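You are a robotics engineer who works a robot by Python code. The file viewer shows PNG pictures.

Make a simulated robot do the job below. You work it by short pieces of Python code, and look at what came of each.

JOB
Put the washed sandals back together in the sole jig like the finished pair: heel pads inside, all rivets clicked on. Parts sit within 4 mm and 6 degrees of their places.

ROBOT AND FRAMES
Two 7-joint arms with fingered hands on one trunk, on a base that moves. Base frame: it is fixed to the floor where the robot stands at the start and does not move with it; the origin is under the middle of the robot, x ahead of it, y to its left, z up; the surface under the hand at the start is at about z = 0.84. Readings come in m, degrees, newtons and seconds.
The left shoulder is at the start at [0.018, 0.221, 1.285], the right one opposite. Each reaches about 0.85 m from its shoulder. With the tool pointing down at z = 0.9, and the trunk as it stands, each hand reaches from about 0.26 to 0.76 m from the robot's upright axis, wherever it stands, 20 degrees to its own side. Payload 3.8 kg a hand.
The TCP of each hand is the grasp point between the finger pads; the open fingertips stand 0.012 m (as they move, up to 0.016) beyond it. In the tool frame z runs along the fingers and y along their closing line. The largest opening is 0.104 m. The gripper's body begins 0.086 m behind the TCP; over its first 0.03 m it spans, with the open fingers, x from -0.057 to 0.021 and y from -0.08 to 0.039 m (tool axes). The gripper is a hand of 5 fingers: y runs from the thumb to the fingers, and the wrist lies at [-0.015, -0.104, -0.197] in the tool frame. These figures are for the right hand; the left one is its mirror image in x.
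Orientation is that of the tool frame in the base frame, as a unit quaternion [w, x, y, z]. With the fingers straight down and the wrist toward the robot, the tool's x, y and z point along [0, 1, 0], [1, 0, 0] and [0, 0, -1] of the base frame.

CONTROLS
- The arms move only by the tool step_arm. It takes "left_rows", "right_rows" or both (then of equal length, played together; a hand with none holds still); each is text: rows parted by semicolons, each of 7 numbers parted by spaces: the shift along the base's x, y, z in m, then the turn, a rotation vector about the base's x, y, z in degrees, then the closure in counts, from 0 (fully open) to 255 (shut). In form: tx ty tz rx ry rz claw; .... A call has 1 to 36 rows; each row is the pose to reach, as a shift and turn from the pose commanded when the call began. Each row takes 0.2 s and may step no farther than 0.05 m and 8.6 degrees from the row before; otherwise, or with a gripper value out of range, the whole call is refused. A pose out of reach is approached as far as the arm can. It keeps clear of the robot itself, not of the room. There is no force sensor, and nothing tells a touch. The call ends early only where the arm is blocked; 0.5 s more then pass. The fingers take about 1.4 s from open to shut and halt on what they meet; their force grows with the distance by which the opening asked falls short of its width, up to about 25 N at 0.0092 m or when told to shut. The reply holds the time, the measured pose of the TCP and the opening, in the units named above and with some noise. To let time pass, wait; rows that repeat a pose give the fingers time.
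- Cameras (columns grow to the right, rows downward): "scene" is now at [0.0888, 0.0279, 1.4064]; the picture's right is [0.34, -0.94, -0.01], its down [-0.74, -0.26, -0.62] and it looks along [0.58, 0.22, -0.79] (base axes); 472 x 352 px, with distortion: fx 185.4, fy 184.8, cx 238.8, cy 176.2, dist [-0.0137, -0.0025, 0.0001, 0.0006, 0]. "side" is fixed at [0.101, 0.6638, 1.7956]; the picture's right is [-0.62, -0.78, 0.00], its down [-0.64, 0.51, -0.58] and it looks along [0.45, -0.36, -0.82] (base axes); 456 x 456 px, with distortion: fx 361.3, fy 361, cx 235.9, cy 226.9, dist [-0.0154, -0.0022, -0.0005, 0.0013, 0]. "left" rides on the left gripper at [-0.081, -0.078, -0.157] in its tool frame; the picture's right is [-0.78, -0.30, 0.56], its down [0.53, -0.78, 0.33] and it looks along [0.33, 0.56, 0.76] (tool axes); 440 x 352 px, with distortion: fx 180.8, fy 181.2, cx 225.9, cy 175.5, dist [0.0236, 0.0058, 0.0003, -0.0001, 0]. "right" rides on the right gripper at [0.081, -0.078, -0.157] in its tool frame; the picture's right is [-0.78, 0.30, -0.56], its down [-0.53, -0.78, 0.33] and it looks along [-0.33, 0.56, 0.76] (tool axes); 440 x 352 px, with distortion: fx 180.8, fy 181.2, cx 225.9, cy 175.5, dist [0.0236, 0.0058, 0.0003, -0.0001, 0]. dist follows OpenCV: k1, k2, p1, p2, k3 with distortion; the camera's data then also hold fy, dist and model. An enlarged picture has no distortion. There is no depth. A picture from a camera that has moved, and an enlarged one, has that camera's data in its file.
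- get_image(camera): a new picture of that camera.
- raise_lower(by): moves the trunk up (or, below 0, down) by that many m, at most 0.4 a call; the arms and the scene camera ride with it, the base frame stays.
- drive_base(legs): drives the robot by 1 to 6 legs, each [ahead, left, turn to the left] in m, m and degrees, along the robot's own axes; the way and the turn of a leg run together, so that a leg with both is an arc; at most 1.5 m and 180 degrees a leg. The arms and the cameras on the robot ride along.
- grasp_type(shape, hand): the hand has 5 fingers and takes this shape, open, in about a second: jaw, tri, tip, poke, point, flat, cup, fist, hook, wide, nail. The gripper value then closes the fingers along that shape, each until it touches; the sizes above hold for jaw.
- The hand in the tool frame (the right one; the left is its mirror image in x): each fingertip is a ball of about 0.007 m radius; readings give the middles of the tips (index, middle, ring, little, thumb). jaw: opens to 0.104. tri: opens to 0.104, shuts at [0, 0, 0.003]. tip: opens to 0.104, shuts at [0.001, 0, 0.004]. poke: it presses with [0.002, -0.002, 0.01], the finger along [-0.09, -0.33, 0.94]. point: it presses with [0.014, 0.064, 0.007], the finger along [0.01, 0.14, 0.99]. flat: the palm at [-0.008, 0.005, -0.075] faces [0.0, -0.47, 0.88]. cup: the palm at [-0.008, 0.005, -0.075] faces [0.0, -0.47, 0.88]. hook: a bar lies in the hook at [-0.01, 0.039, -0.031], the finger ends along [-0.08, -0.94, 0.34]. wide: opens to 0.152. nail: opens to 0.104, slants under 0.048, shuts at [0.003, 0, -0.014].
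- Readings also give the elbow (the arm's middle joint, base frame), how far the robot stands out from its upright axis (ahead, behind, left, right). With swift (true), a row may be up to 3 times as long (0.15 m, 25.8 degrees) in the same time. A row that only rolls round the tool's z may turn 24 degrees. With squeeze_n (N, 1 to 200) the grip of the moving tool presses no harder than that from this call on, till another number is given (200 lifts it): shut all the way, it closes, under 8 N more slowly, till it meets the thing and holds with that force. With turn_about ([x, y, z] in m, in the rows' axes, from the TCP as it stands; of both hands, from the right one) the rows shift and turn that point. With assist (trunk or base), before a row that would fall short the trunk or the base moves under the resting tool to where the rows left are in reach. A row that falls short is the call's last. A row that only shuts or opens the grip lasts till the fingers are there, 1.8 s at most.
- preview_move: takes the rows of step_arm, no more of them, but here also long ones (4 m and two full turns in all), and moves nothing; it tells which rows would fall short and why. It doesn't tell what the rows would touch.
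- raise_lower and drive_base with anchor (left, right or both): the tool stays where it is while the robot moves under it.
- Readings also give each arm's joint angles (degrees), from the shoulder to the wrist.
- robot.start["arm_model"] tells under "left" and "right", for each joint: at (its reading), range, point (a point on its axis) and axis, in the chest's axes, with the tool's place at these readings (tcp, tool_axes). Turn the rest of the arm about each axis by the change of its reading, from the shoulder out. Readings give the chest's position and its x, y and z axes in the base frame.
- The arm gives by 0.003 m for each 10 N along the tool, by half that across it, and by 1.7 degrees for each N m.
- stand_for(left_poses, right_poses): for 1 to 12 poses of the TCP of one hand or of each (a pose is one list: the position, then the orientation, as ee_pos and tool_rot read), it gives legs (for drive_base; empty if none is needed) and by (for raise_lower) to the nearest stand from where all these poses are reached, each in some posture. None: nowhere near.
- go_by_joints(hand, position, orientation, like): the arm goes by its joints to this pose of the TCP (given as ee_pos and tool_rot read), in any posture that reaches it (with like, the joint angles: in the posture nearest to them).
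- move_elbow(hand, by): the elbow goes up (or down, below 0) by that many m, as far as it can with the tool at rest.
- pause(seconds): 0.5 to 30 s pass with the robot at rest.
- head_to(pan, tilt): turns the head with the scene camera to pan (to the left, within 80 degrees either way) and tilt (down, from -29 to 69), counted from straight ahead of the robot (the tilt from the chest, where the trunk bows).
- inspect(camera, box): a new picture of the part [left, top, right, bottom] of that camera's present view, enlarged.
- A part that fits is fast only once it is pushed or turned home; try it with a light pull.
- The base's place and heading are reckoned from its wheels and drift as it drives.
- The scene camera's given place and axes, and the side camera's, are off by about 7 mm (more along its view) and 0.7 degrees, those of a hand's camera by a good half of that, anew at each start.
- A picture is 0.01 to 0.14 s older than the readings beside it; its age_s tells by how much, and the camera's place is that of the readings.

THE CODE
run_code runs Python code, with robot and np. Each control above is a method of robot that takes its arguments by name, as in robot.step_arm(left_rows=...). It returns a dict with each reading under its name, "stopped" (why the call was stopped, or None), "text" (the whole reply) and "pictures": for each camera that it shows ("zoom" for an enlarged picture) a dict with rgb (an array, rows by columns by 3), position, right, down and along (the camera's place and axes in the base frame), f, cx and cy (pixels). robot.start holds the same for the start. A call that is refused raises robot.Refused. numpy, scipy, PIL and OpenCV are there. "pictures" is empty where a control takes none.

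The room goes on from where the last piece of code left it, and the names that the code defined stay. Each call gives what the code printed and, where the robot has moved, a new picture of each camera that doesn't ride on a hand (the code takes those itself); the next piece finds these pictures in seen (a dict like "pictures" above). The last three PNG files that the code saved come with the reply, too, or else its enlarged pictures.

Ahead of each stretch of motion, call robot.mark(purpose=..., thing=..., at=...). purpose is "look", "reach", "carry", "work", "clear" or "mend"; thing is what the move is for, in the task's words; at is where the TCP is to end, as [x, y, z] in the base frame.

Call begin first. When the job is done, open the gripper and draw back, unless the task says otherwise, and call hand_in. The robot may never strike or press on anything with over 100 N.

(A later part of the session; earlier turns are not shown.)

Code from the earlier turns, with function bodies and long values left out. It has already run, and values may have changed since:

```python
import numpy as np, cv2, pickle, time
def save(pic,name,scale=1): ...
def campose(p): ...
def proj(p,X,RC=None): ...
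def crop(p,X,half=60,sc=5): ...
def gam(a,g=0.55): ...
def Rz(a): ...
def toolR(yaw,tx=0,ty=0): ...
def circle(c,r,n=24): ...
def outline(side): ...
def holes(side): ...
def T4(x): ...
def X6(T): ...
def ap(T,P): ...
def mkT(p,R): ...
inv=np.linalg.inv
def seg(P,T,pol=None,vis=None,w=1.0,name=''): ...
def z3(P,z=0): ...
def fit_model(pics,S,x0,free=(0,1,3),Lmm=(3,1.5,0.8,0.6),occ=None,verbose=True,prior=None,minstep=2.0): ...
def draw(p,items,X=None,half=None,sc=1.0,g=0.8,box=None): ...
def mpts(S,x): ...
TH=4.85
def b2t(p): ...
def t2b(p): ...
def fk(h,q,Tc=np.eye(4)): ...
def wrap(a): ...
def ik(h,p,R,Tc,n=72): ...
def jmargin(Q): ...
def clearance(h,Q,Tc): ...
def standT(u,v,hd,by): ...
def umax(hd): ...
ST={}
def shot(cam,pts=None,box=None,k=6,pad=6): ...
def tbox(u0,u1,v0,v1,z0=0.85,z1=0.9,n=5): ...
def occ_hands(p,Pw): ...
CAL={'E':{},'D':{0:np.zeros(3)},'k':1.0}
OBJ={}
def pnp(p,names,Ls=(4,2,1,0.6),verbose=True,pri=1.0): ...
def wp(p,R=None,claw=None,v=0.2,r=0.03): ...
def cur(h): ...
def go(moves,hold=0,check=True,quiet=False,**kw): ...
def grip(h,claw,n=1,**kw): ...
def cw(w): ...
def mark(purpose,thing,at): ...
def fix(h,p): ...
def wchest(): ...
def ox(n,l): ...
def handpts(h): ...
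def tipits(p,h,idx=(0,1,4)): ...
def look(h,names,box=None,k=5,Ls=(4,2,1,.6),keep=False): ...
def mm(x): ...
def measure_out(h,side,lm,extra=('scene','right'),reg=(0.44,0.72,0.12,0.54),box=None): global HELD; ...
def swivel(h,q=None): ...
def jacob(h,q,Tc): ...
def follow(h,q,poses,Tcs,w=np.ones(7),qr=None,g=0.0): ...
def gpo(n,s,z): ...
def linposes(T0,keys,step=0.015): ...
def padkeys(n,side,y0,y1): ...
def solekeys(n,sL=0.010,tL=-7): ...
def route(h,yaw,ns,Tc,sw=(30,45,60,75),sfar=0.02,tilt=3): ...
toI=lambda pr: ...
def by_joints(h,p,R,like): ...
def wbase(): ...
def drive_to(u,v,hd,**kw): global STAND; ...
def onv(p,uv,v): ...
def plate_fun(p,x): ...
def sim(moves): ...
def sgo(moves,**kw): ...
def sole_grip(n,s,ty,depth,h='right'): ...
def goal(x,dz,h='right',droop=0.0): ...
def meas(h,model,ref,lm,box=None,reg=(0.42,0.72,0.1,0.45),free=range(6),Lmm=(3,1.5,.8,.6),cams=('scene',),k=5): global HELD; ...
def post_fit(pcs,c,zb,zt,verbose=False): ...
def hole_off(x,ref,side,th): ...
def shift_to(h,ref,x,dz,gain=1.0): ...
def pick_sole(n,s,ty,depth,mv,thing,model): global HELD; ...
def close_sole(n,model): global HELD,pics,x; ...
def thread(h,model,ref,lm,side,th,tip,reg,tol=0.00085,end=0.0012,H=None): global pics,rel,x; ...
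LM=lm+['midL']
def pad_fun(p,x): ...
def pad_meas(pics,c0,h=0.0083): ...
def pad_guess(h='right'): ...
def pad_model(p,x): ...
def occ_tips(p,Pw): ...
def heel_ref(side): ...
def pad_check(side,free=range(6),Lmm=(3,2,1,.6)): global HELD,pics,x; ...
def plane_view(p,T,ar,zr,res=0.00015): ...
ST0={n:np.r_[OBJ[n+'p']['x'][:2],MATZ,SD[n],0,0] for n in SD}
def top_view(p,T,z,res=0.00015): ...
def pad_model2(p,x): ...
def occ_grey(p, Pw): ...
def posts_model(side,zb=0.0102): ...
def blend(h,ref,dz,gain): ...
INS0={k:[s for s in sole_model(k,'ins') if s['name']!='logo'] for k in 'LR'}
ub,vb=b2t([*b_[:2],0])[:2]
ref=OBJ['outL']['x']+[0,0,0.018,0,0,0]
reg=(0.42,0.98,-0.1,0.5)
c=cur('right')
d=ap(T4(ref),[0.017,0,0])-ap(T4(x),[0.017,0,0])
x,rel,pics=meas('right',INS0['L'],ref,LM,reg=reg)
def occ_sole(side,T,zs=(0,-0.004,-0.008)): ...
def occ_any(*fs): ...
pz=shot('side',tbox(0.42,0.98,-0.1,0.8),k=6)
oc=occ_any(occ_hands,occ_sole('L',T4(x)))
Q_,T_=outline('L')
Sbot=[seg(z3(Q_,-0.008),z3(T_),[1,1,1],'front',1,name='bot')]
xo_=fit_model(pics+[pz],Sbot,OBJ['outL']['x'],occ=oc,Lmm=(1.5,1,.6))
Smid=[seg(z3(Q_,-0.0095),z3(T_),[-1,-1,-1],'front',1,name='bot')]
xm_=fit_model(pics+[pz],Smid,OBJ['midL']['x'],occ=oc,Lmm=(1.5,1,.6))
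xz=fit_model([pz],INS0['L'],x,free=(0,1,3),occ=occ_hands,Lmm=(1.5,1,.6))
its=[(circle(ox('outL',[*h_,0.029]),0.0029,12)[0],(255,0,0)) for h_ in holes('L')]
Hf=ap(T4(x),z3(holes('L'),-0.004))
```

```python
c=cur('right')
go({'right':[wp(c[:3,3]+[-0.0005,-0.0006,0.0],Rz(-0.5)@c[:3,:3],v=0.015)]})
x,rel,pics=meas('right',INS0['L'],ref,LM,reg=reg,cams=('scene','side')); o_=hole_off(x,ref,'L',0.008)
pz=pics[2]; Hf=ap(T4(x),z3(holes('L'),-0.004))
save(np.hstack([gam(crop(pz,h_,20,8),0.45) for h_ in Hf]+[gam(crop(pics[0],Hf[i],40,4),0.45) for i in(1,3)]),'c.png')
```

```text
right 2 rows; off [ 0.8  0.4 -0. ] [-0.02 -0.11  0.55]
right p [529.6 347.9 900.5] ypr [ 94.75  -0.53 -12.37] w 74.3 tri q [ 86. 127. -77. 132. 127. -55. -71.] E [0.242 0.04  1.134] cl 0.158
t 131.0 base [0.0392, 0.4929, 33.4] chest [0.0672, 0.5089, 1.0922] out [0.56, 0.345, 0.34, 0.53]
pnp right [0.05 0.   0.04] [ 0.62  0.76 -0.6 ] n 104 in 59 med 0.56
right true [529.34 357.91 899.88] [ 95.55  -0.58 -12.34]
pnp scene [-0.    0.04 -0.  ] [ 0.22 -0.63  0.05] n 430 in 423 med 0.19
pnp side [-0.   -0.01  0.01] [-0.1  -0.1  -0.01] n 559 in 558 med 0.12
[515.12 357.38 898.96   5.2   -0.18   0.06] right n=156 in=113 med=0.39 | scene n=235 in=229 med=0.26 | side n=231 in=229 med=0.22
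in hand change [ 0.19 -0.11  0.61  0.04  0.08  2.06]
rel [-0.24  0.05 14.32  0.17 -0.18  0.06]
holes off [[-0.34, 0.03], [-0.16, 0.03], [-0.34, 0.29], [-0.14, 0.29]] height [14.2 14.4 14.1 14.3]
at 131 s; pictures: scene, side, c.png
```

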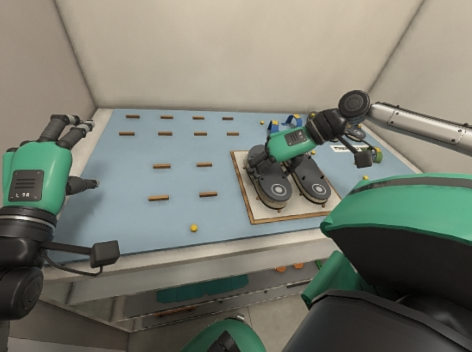

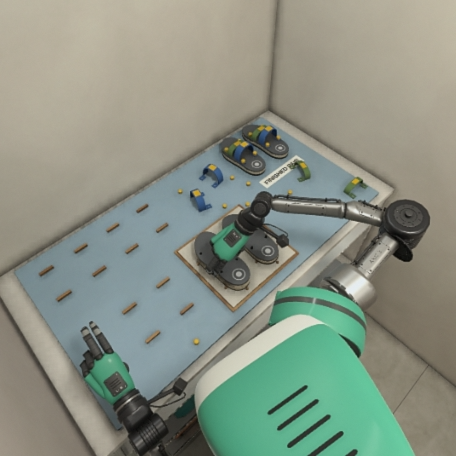

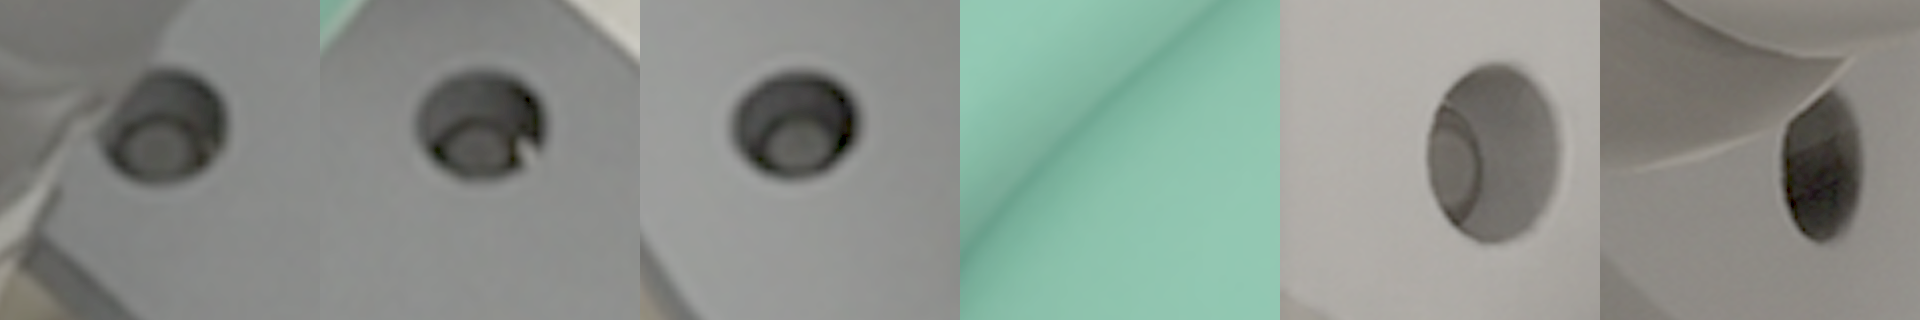

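```python
c=cur('right')
go({'right':[wp(c[:3,3]-[0,0,0.0128],c[:3,:3],v=0.03)]})
x,rel,pics=meas('right',INS0['L'],ref,LM,reg=reg,cams=('scene','side')); o_=hole_off(x,ref,'L',0.008)
save(np.hstack([draw(pics[0],[(mpts(INS0['L'],x),(0,255,0))],X=x[:3],half=400,sc=0.9),draw(pics[1],[(mpts(INS0['L'],x),(0,255,0))],X=ap(T4(x),[0.035,0,0]),half=200,sc=1.8)]),'a.png')
```

```text
right 5 rows; off [ 0.9  0.3 -2.3] [ 0.11  0.27 -0.68]
right p [530.5 348.2 885.4] ypr [ 94.06  -0.67 -12.12] w 74.3 tri q [ 85. 127. -80. 132. 126. -53. -72.] E [0.245 0.037 1.134] cl 0.145
t 132.3 base [0.0391, 0.4929, 33.4] chest [0.0672, 0.509, 1.0922] out [0.56, 0.345, 0.34, 0.529]
pnp right [0.07 0.03 0.01] [ 0.39 -0.57  1.32] n 96 in 65 med 0.53
right true [530.05 357.   886.76] [ 94.88  -0.74 -12.11]
pnp scene [-0.01  0.04 -0.  ] [ 0.29 -0.67  0.05] n 384 in 381 med 0.20
pnp side [-0.   -0.01  0.01] [-0.09 -0.12 -0.01] n 580 in 577 med 0.12
[515.77 356.72 885.77   4.84  -0.12   0.49] right n=146 in=90 med=0.36 | scene n=216 in=214 med=0.17 | side n=232 in=217 med=0.29
in hand change [-0.04  0.09 -0.13  0.29 -0.09  0.2 ]
rel [ 0.35 -0.66  1.13 -0.19 -0.12  0.49]
holes off [[0.38, -0.68], [0.18, -0.68], [0.38, -0.96], [0.16, -0.96]] height [1.1 1.2 0.3 0.5]
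at 132 s; pictures: scene, side, a.png
```

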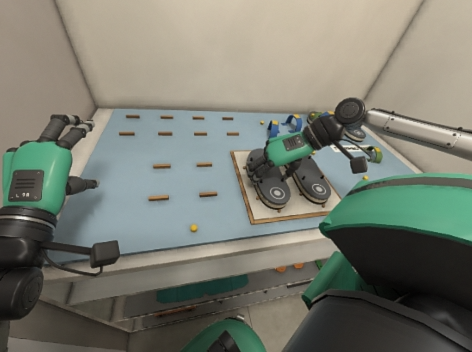

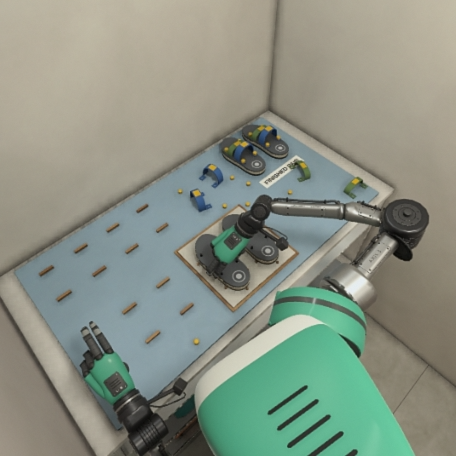

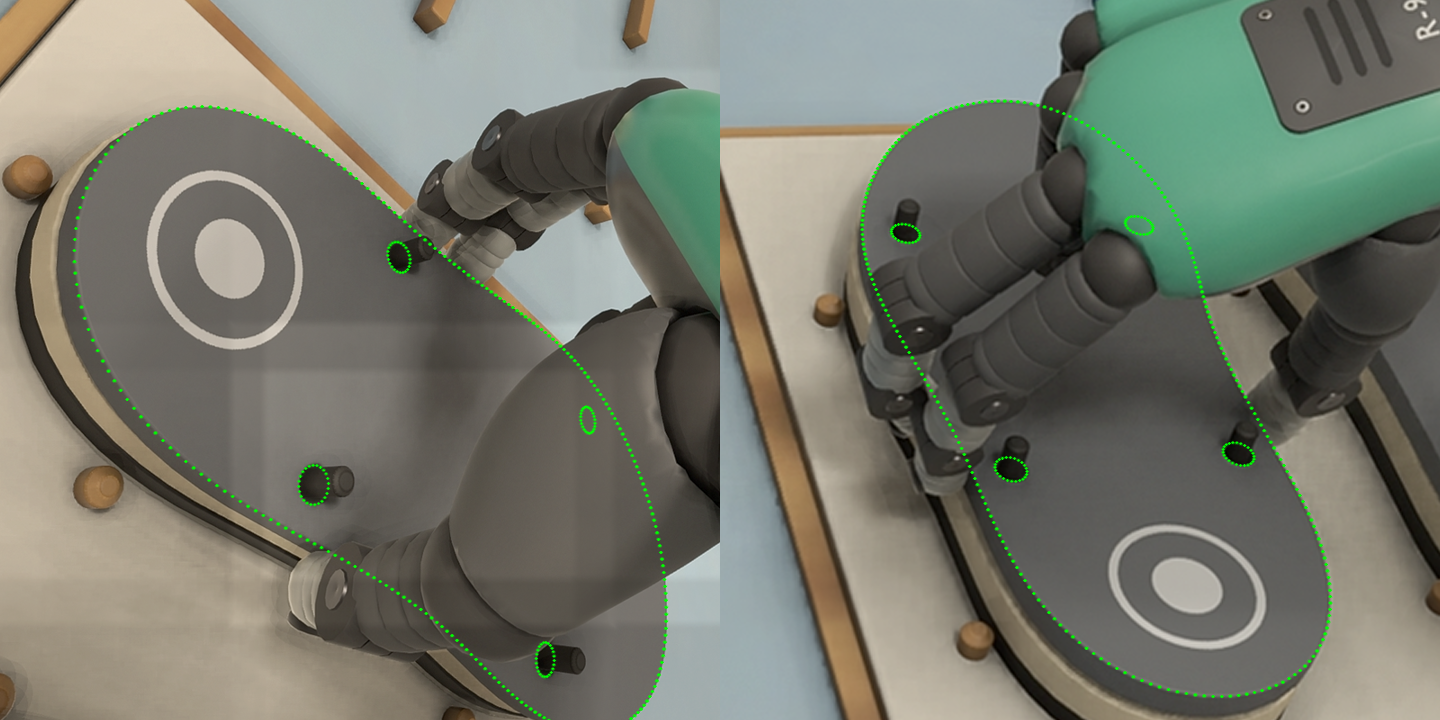

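```python
mark('clear','left insole',cur('right')[:3,3])
grip('right',cw(0.096))
p=look('right',LM,box=[30,20,350,320]); ps=shot('scene',tbox(*reg),k=6); pnp(ps,LM); pz=shot('side',tbox(0.42,0.98,-0.33,0.8),k=6); pnp(pz,LM)
xi=fit_model([ps,pz],INS0['L'],x,free=range(6),occ=occ_hands,Lmm=(2,1,.6))
OBJ['insL']['x']=np.r_[xi[:4],0,0]; OBJ['insL']['S']=INS0['L']; LM.append('insL')
print({k:mm(X6(v) if np.ndim(v)==2 else v) for k,v in ST0.items()})
save(draw(pz,[],box=[*(proj(pz,t2b([0.72,0.05,0.87]))-[620,480]),*(proj(pz,t2b([0.72,0.05,0.87]))+[620,480])],sc=1.2),'a.png')
```

```text
right w 95.9 [[8.9, 55.1, 3.9], [-7.8, 54.3, 3.7], [-24.8, -6.7, -55.3], [-36.0, -8.2, -62.6], [-0.4, -56.2, 2.9]]
pnp right [0.08 0.04 0.  ] [ 0.38 -0.61  1.36] n 99 in 66 med 0.54
right true [530.07 356.96 886.72] [ 94.89  -0.73 -12.13]
pnp scene [-0.01  0.04 -0.  ] [ 0.27 -0.67  0.05] n 383 in 380 med 0.20
pnp side [-0. -0. -0.] [-0.08 -0.01  0.11] n 592 in 590 med 0.13
[515.38 356.89 884.68   4.83   0.29   0.12] scene n=230 in=225 med=0.16 | side n=238 in=228 med=0.17
{'b1': array([ 792.82,  275.93,  850.34, -100.65,    0.  ,    0.  ]), 'b2': array([856.35, 166.43, 850.34, 104.15,   0.  ,   0.  ]), 'g1': array([ 680.52, -102.9 ,  850.34,   74.61,    0.  ,    0.  ]), 'g2': array([ 514.62, -188.04,  850.34,  184.53,    0.  ,    0.  ])}
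at 134 s; pictures: scene, side, a.png
```

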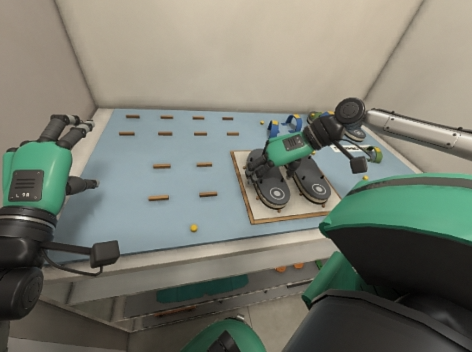

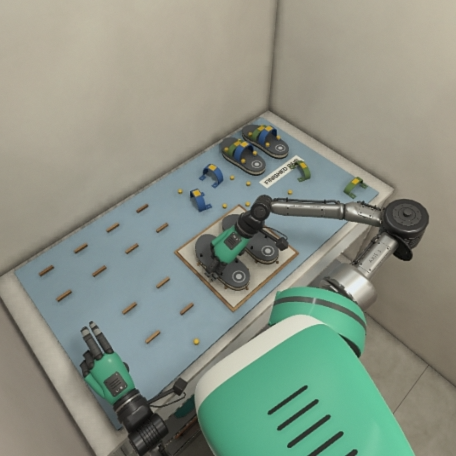

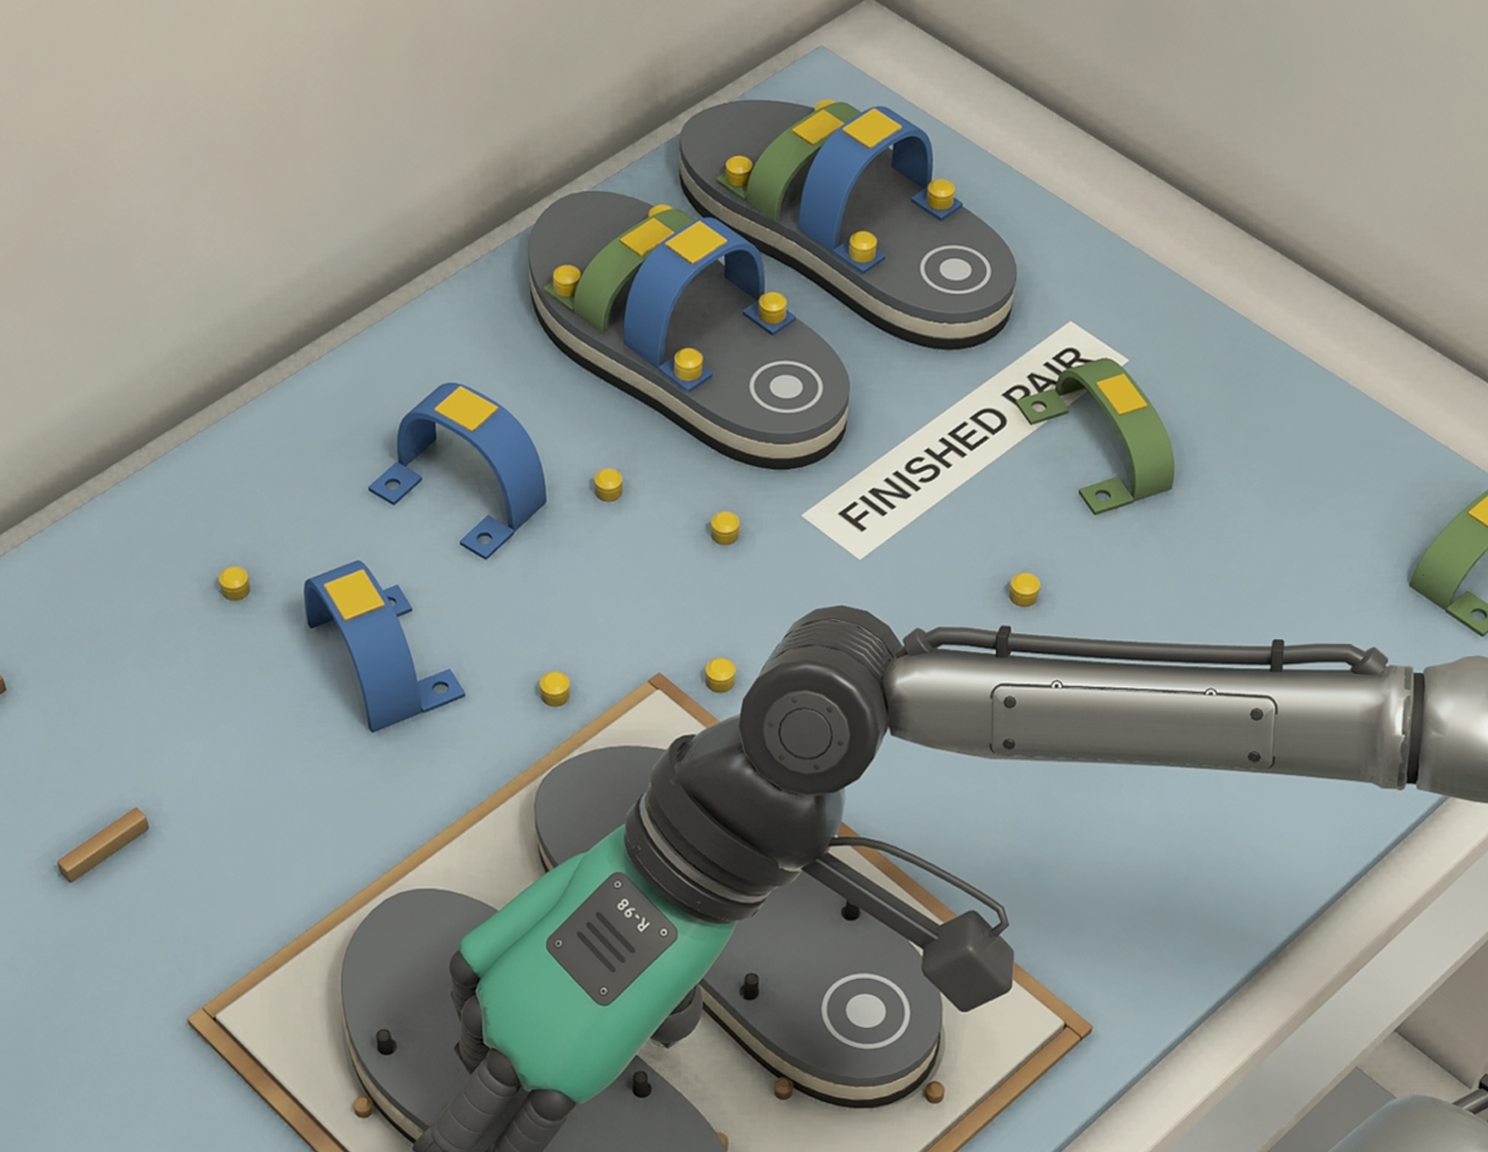

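```python
pickle.dump({'OBJx':{k:v['x'] for k,v in OBJ.items()},'CAL':CAL},open('/workdir/state3.pk','wb'))
print(holes('R'),holes('L'))
def strapT(side,col):
    H=holes(side); To=T4(OBJ['out'+side]['x'])
    if col=='b': c=(H[0]+H[1])/2; return To@mkT([c[0]+0.0255,c[1],0.018],Rz(180))
    c=(H[2]+H[3])/2; return To@mkT([c[0]-0.023,c[1],0.018],np.eye(3))
Tc=wchest()
def rng(h,p,R,Tc):
    Q,d=ik(h,p,R,Tc,72)
    if len(Q): Q=Q[(Q[:,8]==0)&(jmargin(Q)>5)&(clearance(h,Q,Tc)>0.02)]
    if not len(Q): return 'none d %.3f'%d
    i=np.argmax(jmargin(Q)); return 'd %.3f sw %.0f..%.0f best jm %.0f %s'%(d,Q[:,7].min(),Q[:,7].max(),jmargin(Q)[i],Q[i,:8].round())
for n in('b1','b2','g1','g2'):
    T=ST0[n]; a=X6(T)[3]
    for sg in(90,-90):
        y=wrap(a+sg); print(n,'pick yaw(table) %.0f'%(y-TH),rng('right',T[:3,3]+[0,0,0.016],toolR(y),Tc))
for side in 'LR':
    for y in(90,-90): print(side,y,rng('right',strapT(side,'b')[:3,3]+[0,0,0.016],toolR(y+TH),Tc),'|',rng('right',strapT(side,'g')[:3,3]+[0,0,0.016],toolR(y+TH),Tc))
```

```text
[[ 0.      0.0295]
 [ 0.     -0.0295]
 [ 0.0858  0.0345]
 [ 0.0858 -0.0325]] [[ 0.      0.0295]
 [ 0.     -0.0295]
 [ 0.0858  0.0325]
 [ 0.0858 -0.0345]]
Traceback (most recent call last):
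  File "code119", line 14, in <module>
    T=ST0[n]; a=X6(T)[3]
                ~~^^^
IndexError: too many indices for array: array is 1-dimensional, but 2 were indexed
at 134 s; pictures: none, as the robot has not moved
```

```python
for n in('b1','b2','g1','g2'):
    T=T4(ST0[n]); a=X6(T)[3]
    for sg in(90,-90):
        y=wrap(a+sg); print(n,'pick yaw(table) %.0f'%(y-TH),rng('right',T[:3,3]+[0,0,0.016],toolR(y),Tc))
for side in 'LR':
    for y in(90,-90): print(side,y,rng('right',strapT(side,'b')[:3,3]+[0,0,0.016],toolR(y+TH),Tc),'|',rng('right',strapT(side,'g')[:3,3]+[0,0,0.016],toolR(y+TH),Tc))
```

```text
b1 pick yaw(table) -15 d 0.472 sw -175..80 best jm 48 [ -7.  83.  22.  92.  56. -67.  50.  75.]
b1 pick yaw(table) 165 none d 0.682
b2 pick yaw(table) -171 none d 0.747
b2 pick yaw(table) 9 d 0.583 sw -180..90 best jm 50 [ 41.  73.  -4.  52.  72. -64. -17.  50.]
g1 pick yaw(table) 160 none d 0.733
g1 pick yaw(table) -20 d 0.566 sw -170..65 best jm 50 [ 120.   54.   96.   60.  -73.  -64.  -75. -125.]
g2 pick yaw(table) -90 d 0.514 sw -160..60 best jm 54 [ 113.   50.   93.   80.  -90.  -44.  -14. -115.]
g2 pick yaw(table) 90 none d 0.716
L 90 d 0.357 sw -170..70 best jm 23 [-31.  59.  61. 121. 107. -90. -51.  55.] | d 0.392 sw -175..70 best jm 29 [-31.  66.  58. 113. 109. -86. -54.  60.]
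L -90 none d 0.317 | none d 0.353
R 90 d 0.418 sw -170..65 best jm 16 [-44.  55.  76. 107. 112. -99. -70.  55.] | d 0.449 sw -175..65 best jm 20 [-46.  63.  75.  99. 114. -95. -72.  60.]
R -90 none d 0.309 | d 0.346 sw -165..-165 best jm 7 [ 163.   -4.  138.  124.  154.  -34.  105. -165.]
at 134 s; pictures: none, as the robot has not moved
```

```python
def rng(h,p,R,Tc):
    Q,d=ik(h,p,R,Tc,72)
    if len(Q): Q=Q[((Q[:,8]==0)|(Q[:,8]==2))&(jmargin(Q)>4)&(clearance(h,Q,Tc)>0.02)&(Q[:,7]>-20)&(Q[:,7]<160)]
    if not len(Q): return 'none d %.3f'%d
    i=np.argmax(jmargin(Q)); return 'd %.3f sw %.0f..%.0f best jm %.0f %s'%(d,Q[:,7].min(),Q[:,7].max(),jmargin(Q)[i],Q[i,:8].round())
for n,sg in(('b1',90),('b2',-90),('g1',-90),('g2',90)):
    T=T4(ST0[n]); a=X6(T)[3]
    y=wrap(a+sg); print(n,'pick yaw(table) %.0f'%(y-TH),rng('right',T[:3,3]+[0,0,0.016],toolR(y),Tc))
for side in 'LR':
    for y in(90,-90): print(side,y,rng('right',strapT(side,'b')[:3,3]+[0,0,0.016],toolR(y+TH),Tc),'|',rng('right',strapT(side,'g')[:3,3]+[0,0,0.016],toolR(y+TH),Tc))
print('--- other stands')
for (u,v,hd,by) in((0.11,0.2,0,-0.19),(0.11,0.2,-20,-0.19),(0.11,0.15,-10,-0.15),(0.11,0.25,0,-0.15)):
    T_=standT(u,v,hd,by); print((u,v,hd,by),'umax',round(umax(hd),3))
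    for h,n,sg in(('left','b1',90),('right','b2',-90),('left','g1',-90),('right','g2',90)):
        T=T4(ST0[n]); y=wrap(X6(T)[3]+sg); print('  ',h,n,'%.0f'%(y-TH),rng(h,T[:3,3]+[0,0,0.016],toolR(y),T_))
    for h,y in(('left',-90),('right',90)):
        for side in 'LR': print('  ',h,side,rng(h,strapT(side,'b')[:3,3]+[0,0,0.016],toolR(y+TH),T_),'|',rng(h,strapT(side,'g')[:3,3]+[0,0,0.016],toolR(y+TH),T_))
```

```text
b1 pick yaw(table) -15 d 0.472 sw 50..155 best jm 52 [ 76.  92. -68.  92.  62. -61.  54.  85.]
b2 pick yaw(table) 9 d 0.583 sw -15..160 best jm 50 [ 41.  73.  -4.  52.  72. -64. -17.  50.]
g1 pick yaw(table) -20 d 0.566 sw -15..160 best jm 42 [-22.  59.  81.  60.  55. -73. -16.  30.]
g2 pick yaw(table) -90 d 0.514 sw 10..160 best jm 26 [-40.  44.  90.  80.  27. -88.  53.  40.]
L 90 d 0.357 sw 45..115 best jm 23 [-31.  59.  61. 121. 107. -90. -51.  55.] | d 0.392 sw 50..115 best jm 31 [ 128.  110. -107.  113.  116.  -79.  -57.   70.]
L -90 d 0.317 sw 110..140 best jm 12 [  2. 132.   1. 130. 103. -90. 160. 130.] | d 0.353 sw 105..140 best jm 16 [ -4. 128.   5. 122. 100. -94. 156. 125.]
R 90 d 0.418 sw 40..115 best jm 24 [106. 123. -89. 107. 125. -85. -77.  75.] | d 0.449 sw 40..115 best jm 31 [ 98. 116. -85.  99. 128. -83. -80.  80.]
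R -90 d 0.309 sw 95..135 best jm 12 [  50.  118.  -46.  132.   81. -101.  141.  105.] | d 0.346 sw 95..140 best jm 20 [ 29. 122. -31. 124.  86. -93. 140. 115.]
--- other stands
(0.11, 0.2, 0, -0.19) umax 0.15
   left b1 -15 d 0.561 sw 0..145 best jm 39 [101.  16. -92.  63.  68. -57.  39.  95.]
   right b2 9 d 0.590 sw -15..140 best jm 41 [ 99.  18. -89.  49.  72. -55.  27.  90.]
   left g1 -20 none d 0.661
   right g2 -90 d 0.318 sw 135..140 best jm 12 [ -1. 135.  -8. 130.  83. -71. 139. 135.]
   left L d 0.401 sw 55..130 best jm 33 [ 68.  51. -48. 111.  98. -81. -38.  65.] | d 0.438 sw 55..125 best jm 42 [ 90.  53. -73. 102. 109. -71. -45.  80.]
   left R d 0.423 sw 60..135 best jm 38 [ 79.  34. -62. 106.  91. -75. -25.  70.] | d 0.459 sw 55..135 best jm 48 [ 95.  35. -80.  96. 104. -65. -32.  85.]
   right L d 0.462 sw 60..140 best jm 44 [102.  21. -88.  95. 101. -56. -19.  95.] | d 0.494 sw 50..140 best jm 41 [102.  18. -89.  86. 106. -57. -27.  95.]
   right R d 0.416 sw 60..135 best jm 37 [ 78.  38. -61. 107.  93. -75. -27.  70.] | d 0.453 sw 55..130 best jm 46 [ 90.  38. -74.  98. 102. -69. -34.  80.]
(0.11, 0.2, -20, -0.19) umax 0.108
   left b1 -15 d 0.481 sw 65..130 best jm 54 [100.  52. -91.  90.  61. -61.  50.  90.]
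   right b2 9 none d 0.671
   left g1 -20 d 0.589 sw 45..145 best jm 12 [ 99. -11. -90.  49.  54. -71.  66.  95.]
   right g2 -90 d 0.391 sw -15..-15 best jm 4 [  37.  -17.    2.  113.  -57. -111.   39.  -15.]
   left L d 0.332 sw 55..125 best jm 17 [  9.  63.  16. 127.  98. -87. -36.  55.] | d 0.369 sw 55..120 best jm 25 [ 22.  64.   5. 119.  98. -87. -39.  55.]
   left R d 0.344 sw 60..130 best jm 20 [ 49.  57. -28. 124.  87. -80. -19.  60.] | d 0.380 sw 65..130 best jm 28 [ 60.  59. -39. 116.  92. -76. -24.  65.]
   right L d 0.538 sw 50..140 best jm 14 [104.  -9. -90.  72. 112. -59. -36. 100.] | d 0.571 sw 65..135 best jm 9 [104. -14. -90.  58. 116. -62. -44. 100.]
   right R d 0.497 sw 40..135 best jm 35 [105.  12. -92.  85. 118. -60. -44. 100.] | d 0.533 sw 20..130 best jm 29 [102.   6. -88.  73. 116. -66. -49.  95.]
(0.11, 0.15, -10, -0.15) umax 0.129
   left b1 -15 d 0.523 sw 30..135 best jm 58 [ 88.  39. -83.  77.  59. -57.  40.  85.]
   right b2 9 none d 0.653
   left g1 -20 d 0.598 sw 80..105 best jm 5 [ 91. -18. -89.  44.  50. -65.  60.  90.]
   right g2 -90 d 0.359 sw -15..-15 best jm 4 [  24.  -15.    4.  121.  -56. -111.   46.  -15.]
   left L d 0.381 sw 35..125 best jm 28 [ 28.  63. -12. 116.  97. -83. -47.  60.] | d 0.418 sw 40..125 best jm 37 [ 50.  68. -37. 107. 104. -76. -52.  70.]
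   left R d 0.384 sw 50..130 best jm 29 [ 48.  47. -34. 115.  84. -83. -31.  55.] | d 0.421 sw 50..130 best jm 38 [ 62.  51. -49. 106.  91. -75. -36.  65.]
   right L d 0.536 sw 30..140 best jm 19 [ 96.  -4. -91.  72. 104. -55. -30.  95.] | d 0.567 sw 40..135 best jm 14 [ 96.  -9. -91.  60. 109. -57. -39.  95.]
   right R d 0.483 sw 5..135 best jm 41 [ 97.  18. -92.  89. 108. -55. -36.  95.] | d 0.518 sw 10..135 best jm 36 [ 97.  13. -92.  78. 112. -58. -43.  95.]
(0.11, 0.25, 0, -0.15) umax 0.15
   left b1 -15 d 0.592 sw 5..145 best jm 26 [ 93.   3. -89.  47.  63. -54.  37.  90.]
   right b2 9 d 0.600 sw -15..140 best jm 40 [ 86.  18. -69.  42.  59. -55.  15.  70.]
   left g1 -20 none d 0.711
   right g2 -90 d 0.354 sw -15..145 best jm 22 [ -4. 116. -11. 122.  69. -78. 133. 120.]
   left L d 0.417 sw 45..130 best jm 37 [ 65.  43. -54. 107.  91. -77. -36.  65.] | d 0.454 sw 45..130 best jm 47 [ 84.  44. -75.  97. 103. -67. -43.  80.]
   left R d 0.453 sw 45..135 best jm 46 [ 80.  27. -72.  98.  89. -67. -25.  75.] | d 0.487 sw 40..135 best jm 49 [ 94.  26. -88.  88. 104. -57. -33.  90.]
   right L d 0.451 sw 50..135 best jm 46 [ 80.  27. -72.  98.  89. -67. -25.  75.] | d 0.485 sw 40..135 best jm 49 [ 94.  26. -88.  89. 104. -57. -33.  90.]
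   right R d 0.419 sw 45..130 best jm 38 [ 66.  43. -54. 106.  91. -77. -37.  65.] | d 0.456 sw 40..130 best jm 47 [ 84.  44. -75.  97. 104. -67. -43.  80.]
at 134 s; pictures: none, as the robot has not moved
```

```python
def run_seq(keys,q=None,T0=None,h='right',names=None):
    q=np.array(ST[h+'_joint angles']) if q is None else q; c=cur(h); T0=(c[:3,3],c[:3,:3]) if T0 is None else T0
    ps_,idx=linposes(T0,keys); Q=follow(h,q,ps_,wchest()); f=fk(h,Q,wchest()); err=np.linalg.norm(f['p']-np.array([a[0] for a in ps_]),axis=1); cl=clearance(h,Q,wchest()); j0=0
    for k,i in enumerate(idx):
        if names is None or names[k]: print('%-8s'%(names[k] if names else k),Q[i].round(),'sw %.0f'%swivel(h,Q[i]),'jm %.0f (min %.0f)'%(jmargin(Q[i]),jmargin(Q[j0:i+1]).min()),'cl %.3f'%cl[j0:i+1].min(),'err %.4f'%err[j0:i+1].max(),'E',b2t(f['E'][i]).round(2)); j0=i
    return Q[-1]
def K(p,y,z=None,ty=0): return (np.r_[p[:2],p[2] if z is None else z],toolR(y,0,ty))
c=cur('right'); keys=[(np.r_[c[:2,3],0.96],c[:3,:3])]; names=['']
for n,sg,side,yp in(('g1',-90,'R',-90),('b1',90,'R',-90),('g2',90,'L',90),('b2',-90,'L',90)):
    T=T4(ST0[n]); y=wrap(X6(T)[3]+sg); g=T[:3,3]+[0,0,0.014]; t=strapT(side,n[0])[:3,3]+[0,0,0.014]
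    keys+=[K(g,y,0.96),K(g,y),K(g,y,0.96)]; names+=['','pick '+n,'']
    if n=='g2': keys+=[K((g+t)/2,TH,0.97)]; names+=['']
    keys+=[K(t,yp+TH,0.96),K(t,yp+TH),K(t,yp+TH,0.96)]; names+=['','put '+n,'']
run_seq(keys,names=names)
pl=shot('left',handpts('right'),k=6,pad=40); save(pl,'a.png')
pl2=shot('scene',handpts('left'),k=5,pad=45); save(pl2,'b.png')
```

```text
pick g1  [ 69. 117. -89.  60. 129. -37. -18.] sw 110 jm 30 (min 7) cl 0.119 err 0.0000 E [0.31 0.05 1.14]
put g1   [ 12. 143. -28. 124. 100. -71. 139.] sw 141 jm 4 (min 0) cl 0.119 err 0.0427 E [0.37 0.18 1.31]
pick b1  [  1. 117. -17.  92.  81. -39.  64.] sw 120 jm 30 (min 0) cl 0.121 err 0.0001 E [0.43 0.13 1.2 ]
put b1   [ 20. 142. -33. 132.  97. -74. 142.] sw 137 jm 5 (min 0) cl 0.121 err 0.0015 E [0.34 0.16 1.31]
pick g2  [ 68. 133. -95.  80.  80. -52.  80.] sw 116 jm 14 (min 0) cl 0.032 err 0.0059 E [0.24 0.06 1.18]
put g2   [115. 109. -97. 113. 119. -75. -59.] sw 75 jm 31 (min 0) cl 0.032 err 0.0492 E [0.33 0.05 1.07]
pick b2  [103.  84. -95.  52. 103. -50. -16.] sw 84 jm 50 (min 31) cl 0.066 err 0.0000 E [0.44 0.11 1.08]
put b2   [116. 116. -97. 121. 118. -76. -57.] sw 73 jm 23 (min 23) cl 0.066 err 0.0000 E [0.3  0.04 1.06]
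at 134 s; pictures: a.png, b.png
```

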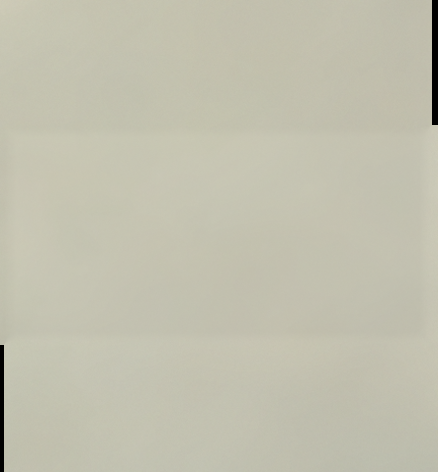

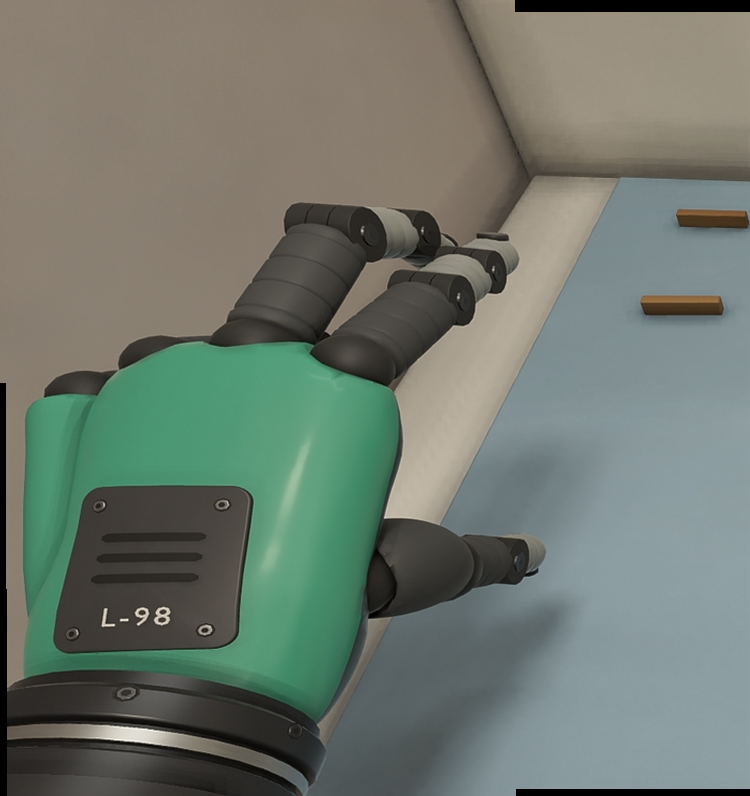

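```python
def legQ(h,q,T0,keys,Tc):
    ps_,idx=linposes(T0,keys,step=0.02); Q=follow(h,q,ps_,Tc); f=fk(h,Q,Tc); err=np.linalg.norm(f['p']-np.array([a[0] for a in ps_]),axis=1)
    return Q,idx,err.max(),clearance(h,Q,Tc).min()
def start_q(h,p,R,Tc,sw):
    Q,d=ik(h,p,R,Tc,72)
    if not len(Q): return None
    Q=Q[((Q[:,8]==0)|(Q[:,8]==2))&(abs(Q[:,7]-sw)<3)]
    return Q[np.argmax(jmargin(Q)),:7] if len(Q) else None
for by in(-0.19,-0.12,-0.05):
  Tc=standT(ub,vb,29.34,by)
  for n,sg,side in(('g1',-90,'R'),('b1',90,'R'),('g1',-90,'L'),('b1',90,'L')):
    T=T4(ST0[n]); y=wrap(X6(T)[3]+sg); g=T[:3,3]+[0,0,0.014]; t=strapT(side,n[0])[:3,3]+[0,0,0.014]; out=[]
    for sw in(20,40,60,75,90,105):
        q=start_q('right',*K(g,y),Tc,sw)
        if q is None: continue
        Q,idx,e,cl=legQ('right',q,K(g,y),[K(g,y,0.935),K(t,TH-90,0.935),K(t,TH-90)],Tc)
        out.append('%d:sw%.0f jm%.0f/%.0f cl%.2f'%(sw,swivel('right',Q[-1]),jmargin(Q).min(),jmargin(Q[-1]),cl))
    print(by,n,side,' | '.join(out))
```

```text
-0.19 g1 R 20:sw78 jm0/0 cl0.02 | 40:sw79 jm0/0 cl0.08 | 60:sw83 jm0/0 cl0.12 | 75:sw87 jm0/0 cl0.12 | 90:sw97 jm4/8 cl0.12 | 105:sw143 jm0/3 cl0.12
-0.19 b1 R 20:sw78 jm0/0 cl-0.03 | 40:sw77 jm0/0 cl0.00 | 60:sw77 jm0/0 cl0.04 | 75:sw77 jm0/0 cl0.06 | 90:sw108 jm12/12 cl0.12 | 105:sw125 jm11/12 cl0.12
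-0.19 g1 L 20:sw94 jm0/0 cl0.02 | 40:sw92 jm0/0 cl0.08 | 60:sw89 jm0/0 cl0.12 | 75:sw86 jm0/0 cl0.12 | 90:sw83 jm0/0 cl0.11 | 105:sw146 jm0/1 cl0.12
-0.19 b1 L 20:sw84 jm0/0 cl-0.03 | 40:sw105 jm0/5 cl0.01 | 60:sw105 jm0/5 cl0.07 | 75:sw105 jm0/4 cl0.10 | 90:sw84 jm0/0 cl0.12 | 105:sw125 jm11/11 cl0.12
-0.12 g1 R 20:sw-10 jm0/0 cl-0.01 | 40:sw79 jm0/0 cl0.10 | 60:sw84 jm0/2 cl0.12 | 75:sw88 jm0/5 cl0.12 | 90:sw92 jm2/7 cl0.12 | 105:sw97 jm7/11 cl0.12
-0.12 b1 R 20:sw-22 jm0/4 cl-0.01 | 40:sw79 jm0/0 cl0.04 | 60:sw81 jm0/0 cl0.09 | 75:sw81 jm0/0 cl0.12 | 90:sw103 jm12/15 cl0.12 | 105:sw81 jm0/0 cl0.12
-0.12 g1 L 20:sw-29 jm0/3 cl-0.01 | 40:sw115 jm0/11 cl0.10 | 60:sw103 jm0/8 cl0.12 | 75:sw96 jm0/3 cl0.12 | 90:sw92 jm0/0 cl0.12 | 105:sw87 jm0/0 cl0.12
-0.12 b1 L 20:sw-31 jm0/0 cl-0.01 | 40:sw85 jm0/0 cl0.04 | 60:sw86 jm0/0 cl0.10 | 75:sw86 jm0/0 cl0.12 | 90:sw87 jm0/0 cl0.12 | 105:sw106 jm4/7 cl0.12
-0.05 g1 R 20:sw-0 jm0/1 cl0.07 | 40:sw36 jm0/0 cl0.10 | 60:sw75 jm0/2 cl0.12 | 75:sw100 jm6/15 cl0.12 | 90:sw100 jm0/4 cl0.12 | 105:sw100 jm0/4 cl0.12
-0.05 b1 R 20:sw-5 jm0/3 cl0.07 | 40:sw7 jm0/0 cl0.09 | 60:sw75 jm0/0 cl0.12 | 75:sw110 jm20/20 cl0.12 | 90:sw104 jm16/19 cl0.12 | 105:sw100 jm11/16 cl0.12
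-0.05 g1 L 20:sw-19 jm0/3 cl0.07 | 40:sw-9 jm0/0 cl0.06 | 60:sw79 jm0/0 cl0.12 | 75:sw115 jm3/3 cl0.12 | 90:sw112 jm0/0 cl0.12 | 105:sw112 jm0/0 cl0.12
-0.05 b1 L 20:sw-22 jm0/3 cl0.07 | 40:sw-20 jm0/2 cl0.07 | 60:sw81 jm0/0 cl0.12 | 75:sw82 jm0/0 cl0.12 | 90:sw85 jm0/0 cl0.12 | 105:sw95 jm2/7 cl0.12
at 134 s; pictures: none, as the robot has not moved
```

```python
T=T4(ST0['b2']); y=wrap(X6(T)[3]-90); g=ap(T,[0,0,0.018]); Rg=toolR(y,-0.9,0); c=cur('right')
mv={'right':[wp(np.r_[c[:2,3],0.94],c[:3,:3],v=0.12,r=0.03),
             wp(np.r_[g[:2],0.94],Rg,claw=cw(0.092),v=0.22,r=0.025),
             wp(g+[0,0,0.022],Rg,v=0.1)]}
mark('reach','blue strap',g)
sgo(mv)
p=look('right',LM,box=[30,20,380,340],k=5,keep=False)
ps=shot('scene',tbox(0.42,0.98,-0.25,0.45),k=6); pnp(ps,LM); pz=shot('side',tbox(0.42,0.98,-0.33,0.45),k=6); pnp(pz,LM)
save(draw(p,tipits(p,'right'),sc=0.8),'a.png')
```

```text
sim right 17 rows q [ 67.  84. -48.  54.  92. -56. -14.] sw 72 cl min 0.066 end 0.066 jm min 12 end 52 d 0.580
right 17 rows; off [-1.2  2.3  0.8] [0.15 0.2  0.43]
right p [852.8 155.2 889.9] ypr [13.74 -0.73  0.12] w 91.0 tri q [ 67.  84. -48.  54.  92. -57. -15.] E [0.433 0.099 1.066] cl 0.069
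t 137.7 base [0.0391, 0.4929, 33.4] chest [0.0671, 0.5089, 1.0922] out [0.563, 0.345, 0.34, 0.796]
pnp right [-0.02  0.01 -0.03] [-0.14 -0.71 -0.24] n 80 in 78 med 0.17
right true [854.5  168.04 889.69] [14.55 -0.71  0.09]
pnp scene [0.05 0.02 0.03] [ 0.   -0.87 -0.32] n 1032 in 1016 med 0.20
pnp side [ 0.01  0.   -0.  ] [ 0.02  0.05 -0.34] n 1098 in 1083 med 0.17
at 138 s; pictures: scene, side, a.png
```

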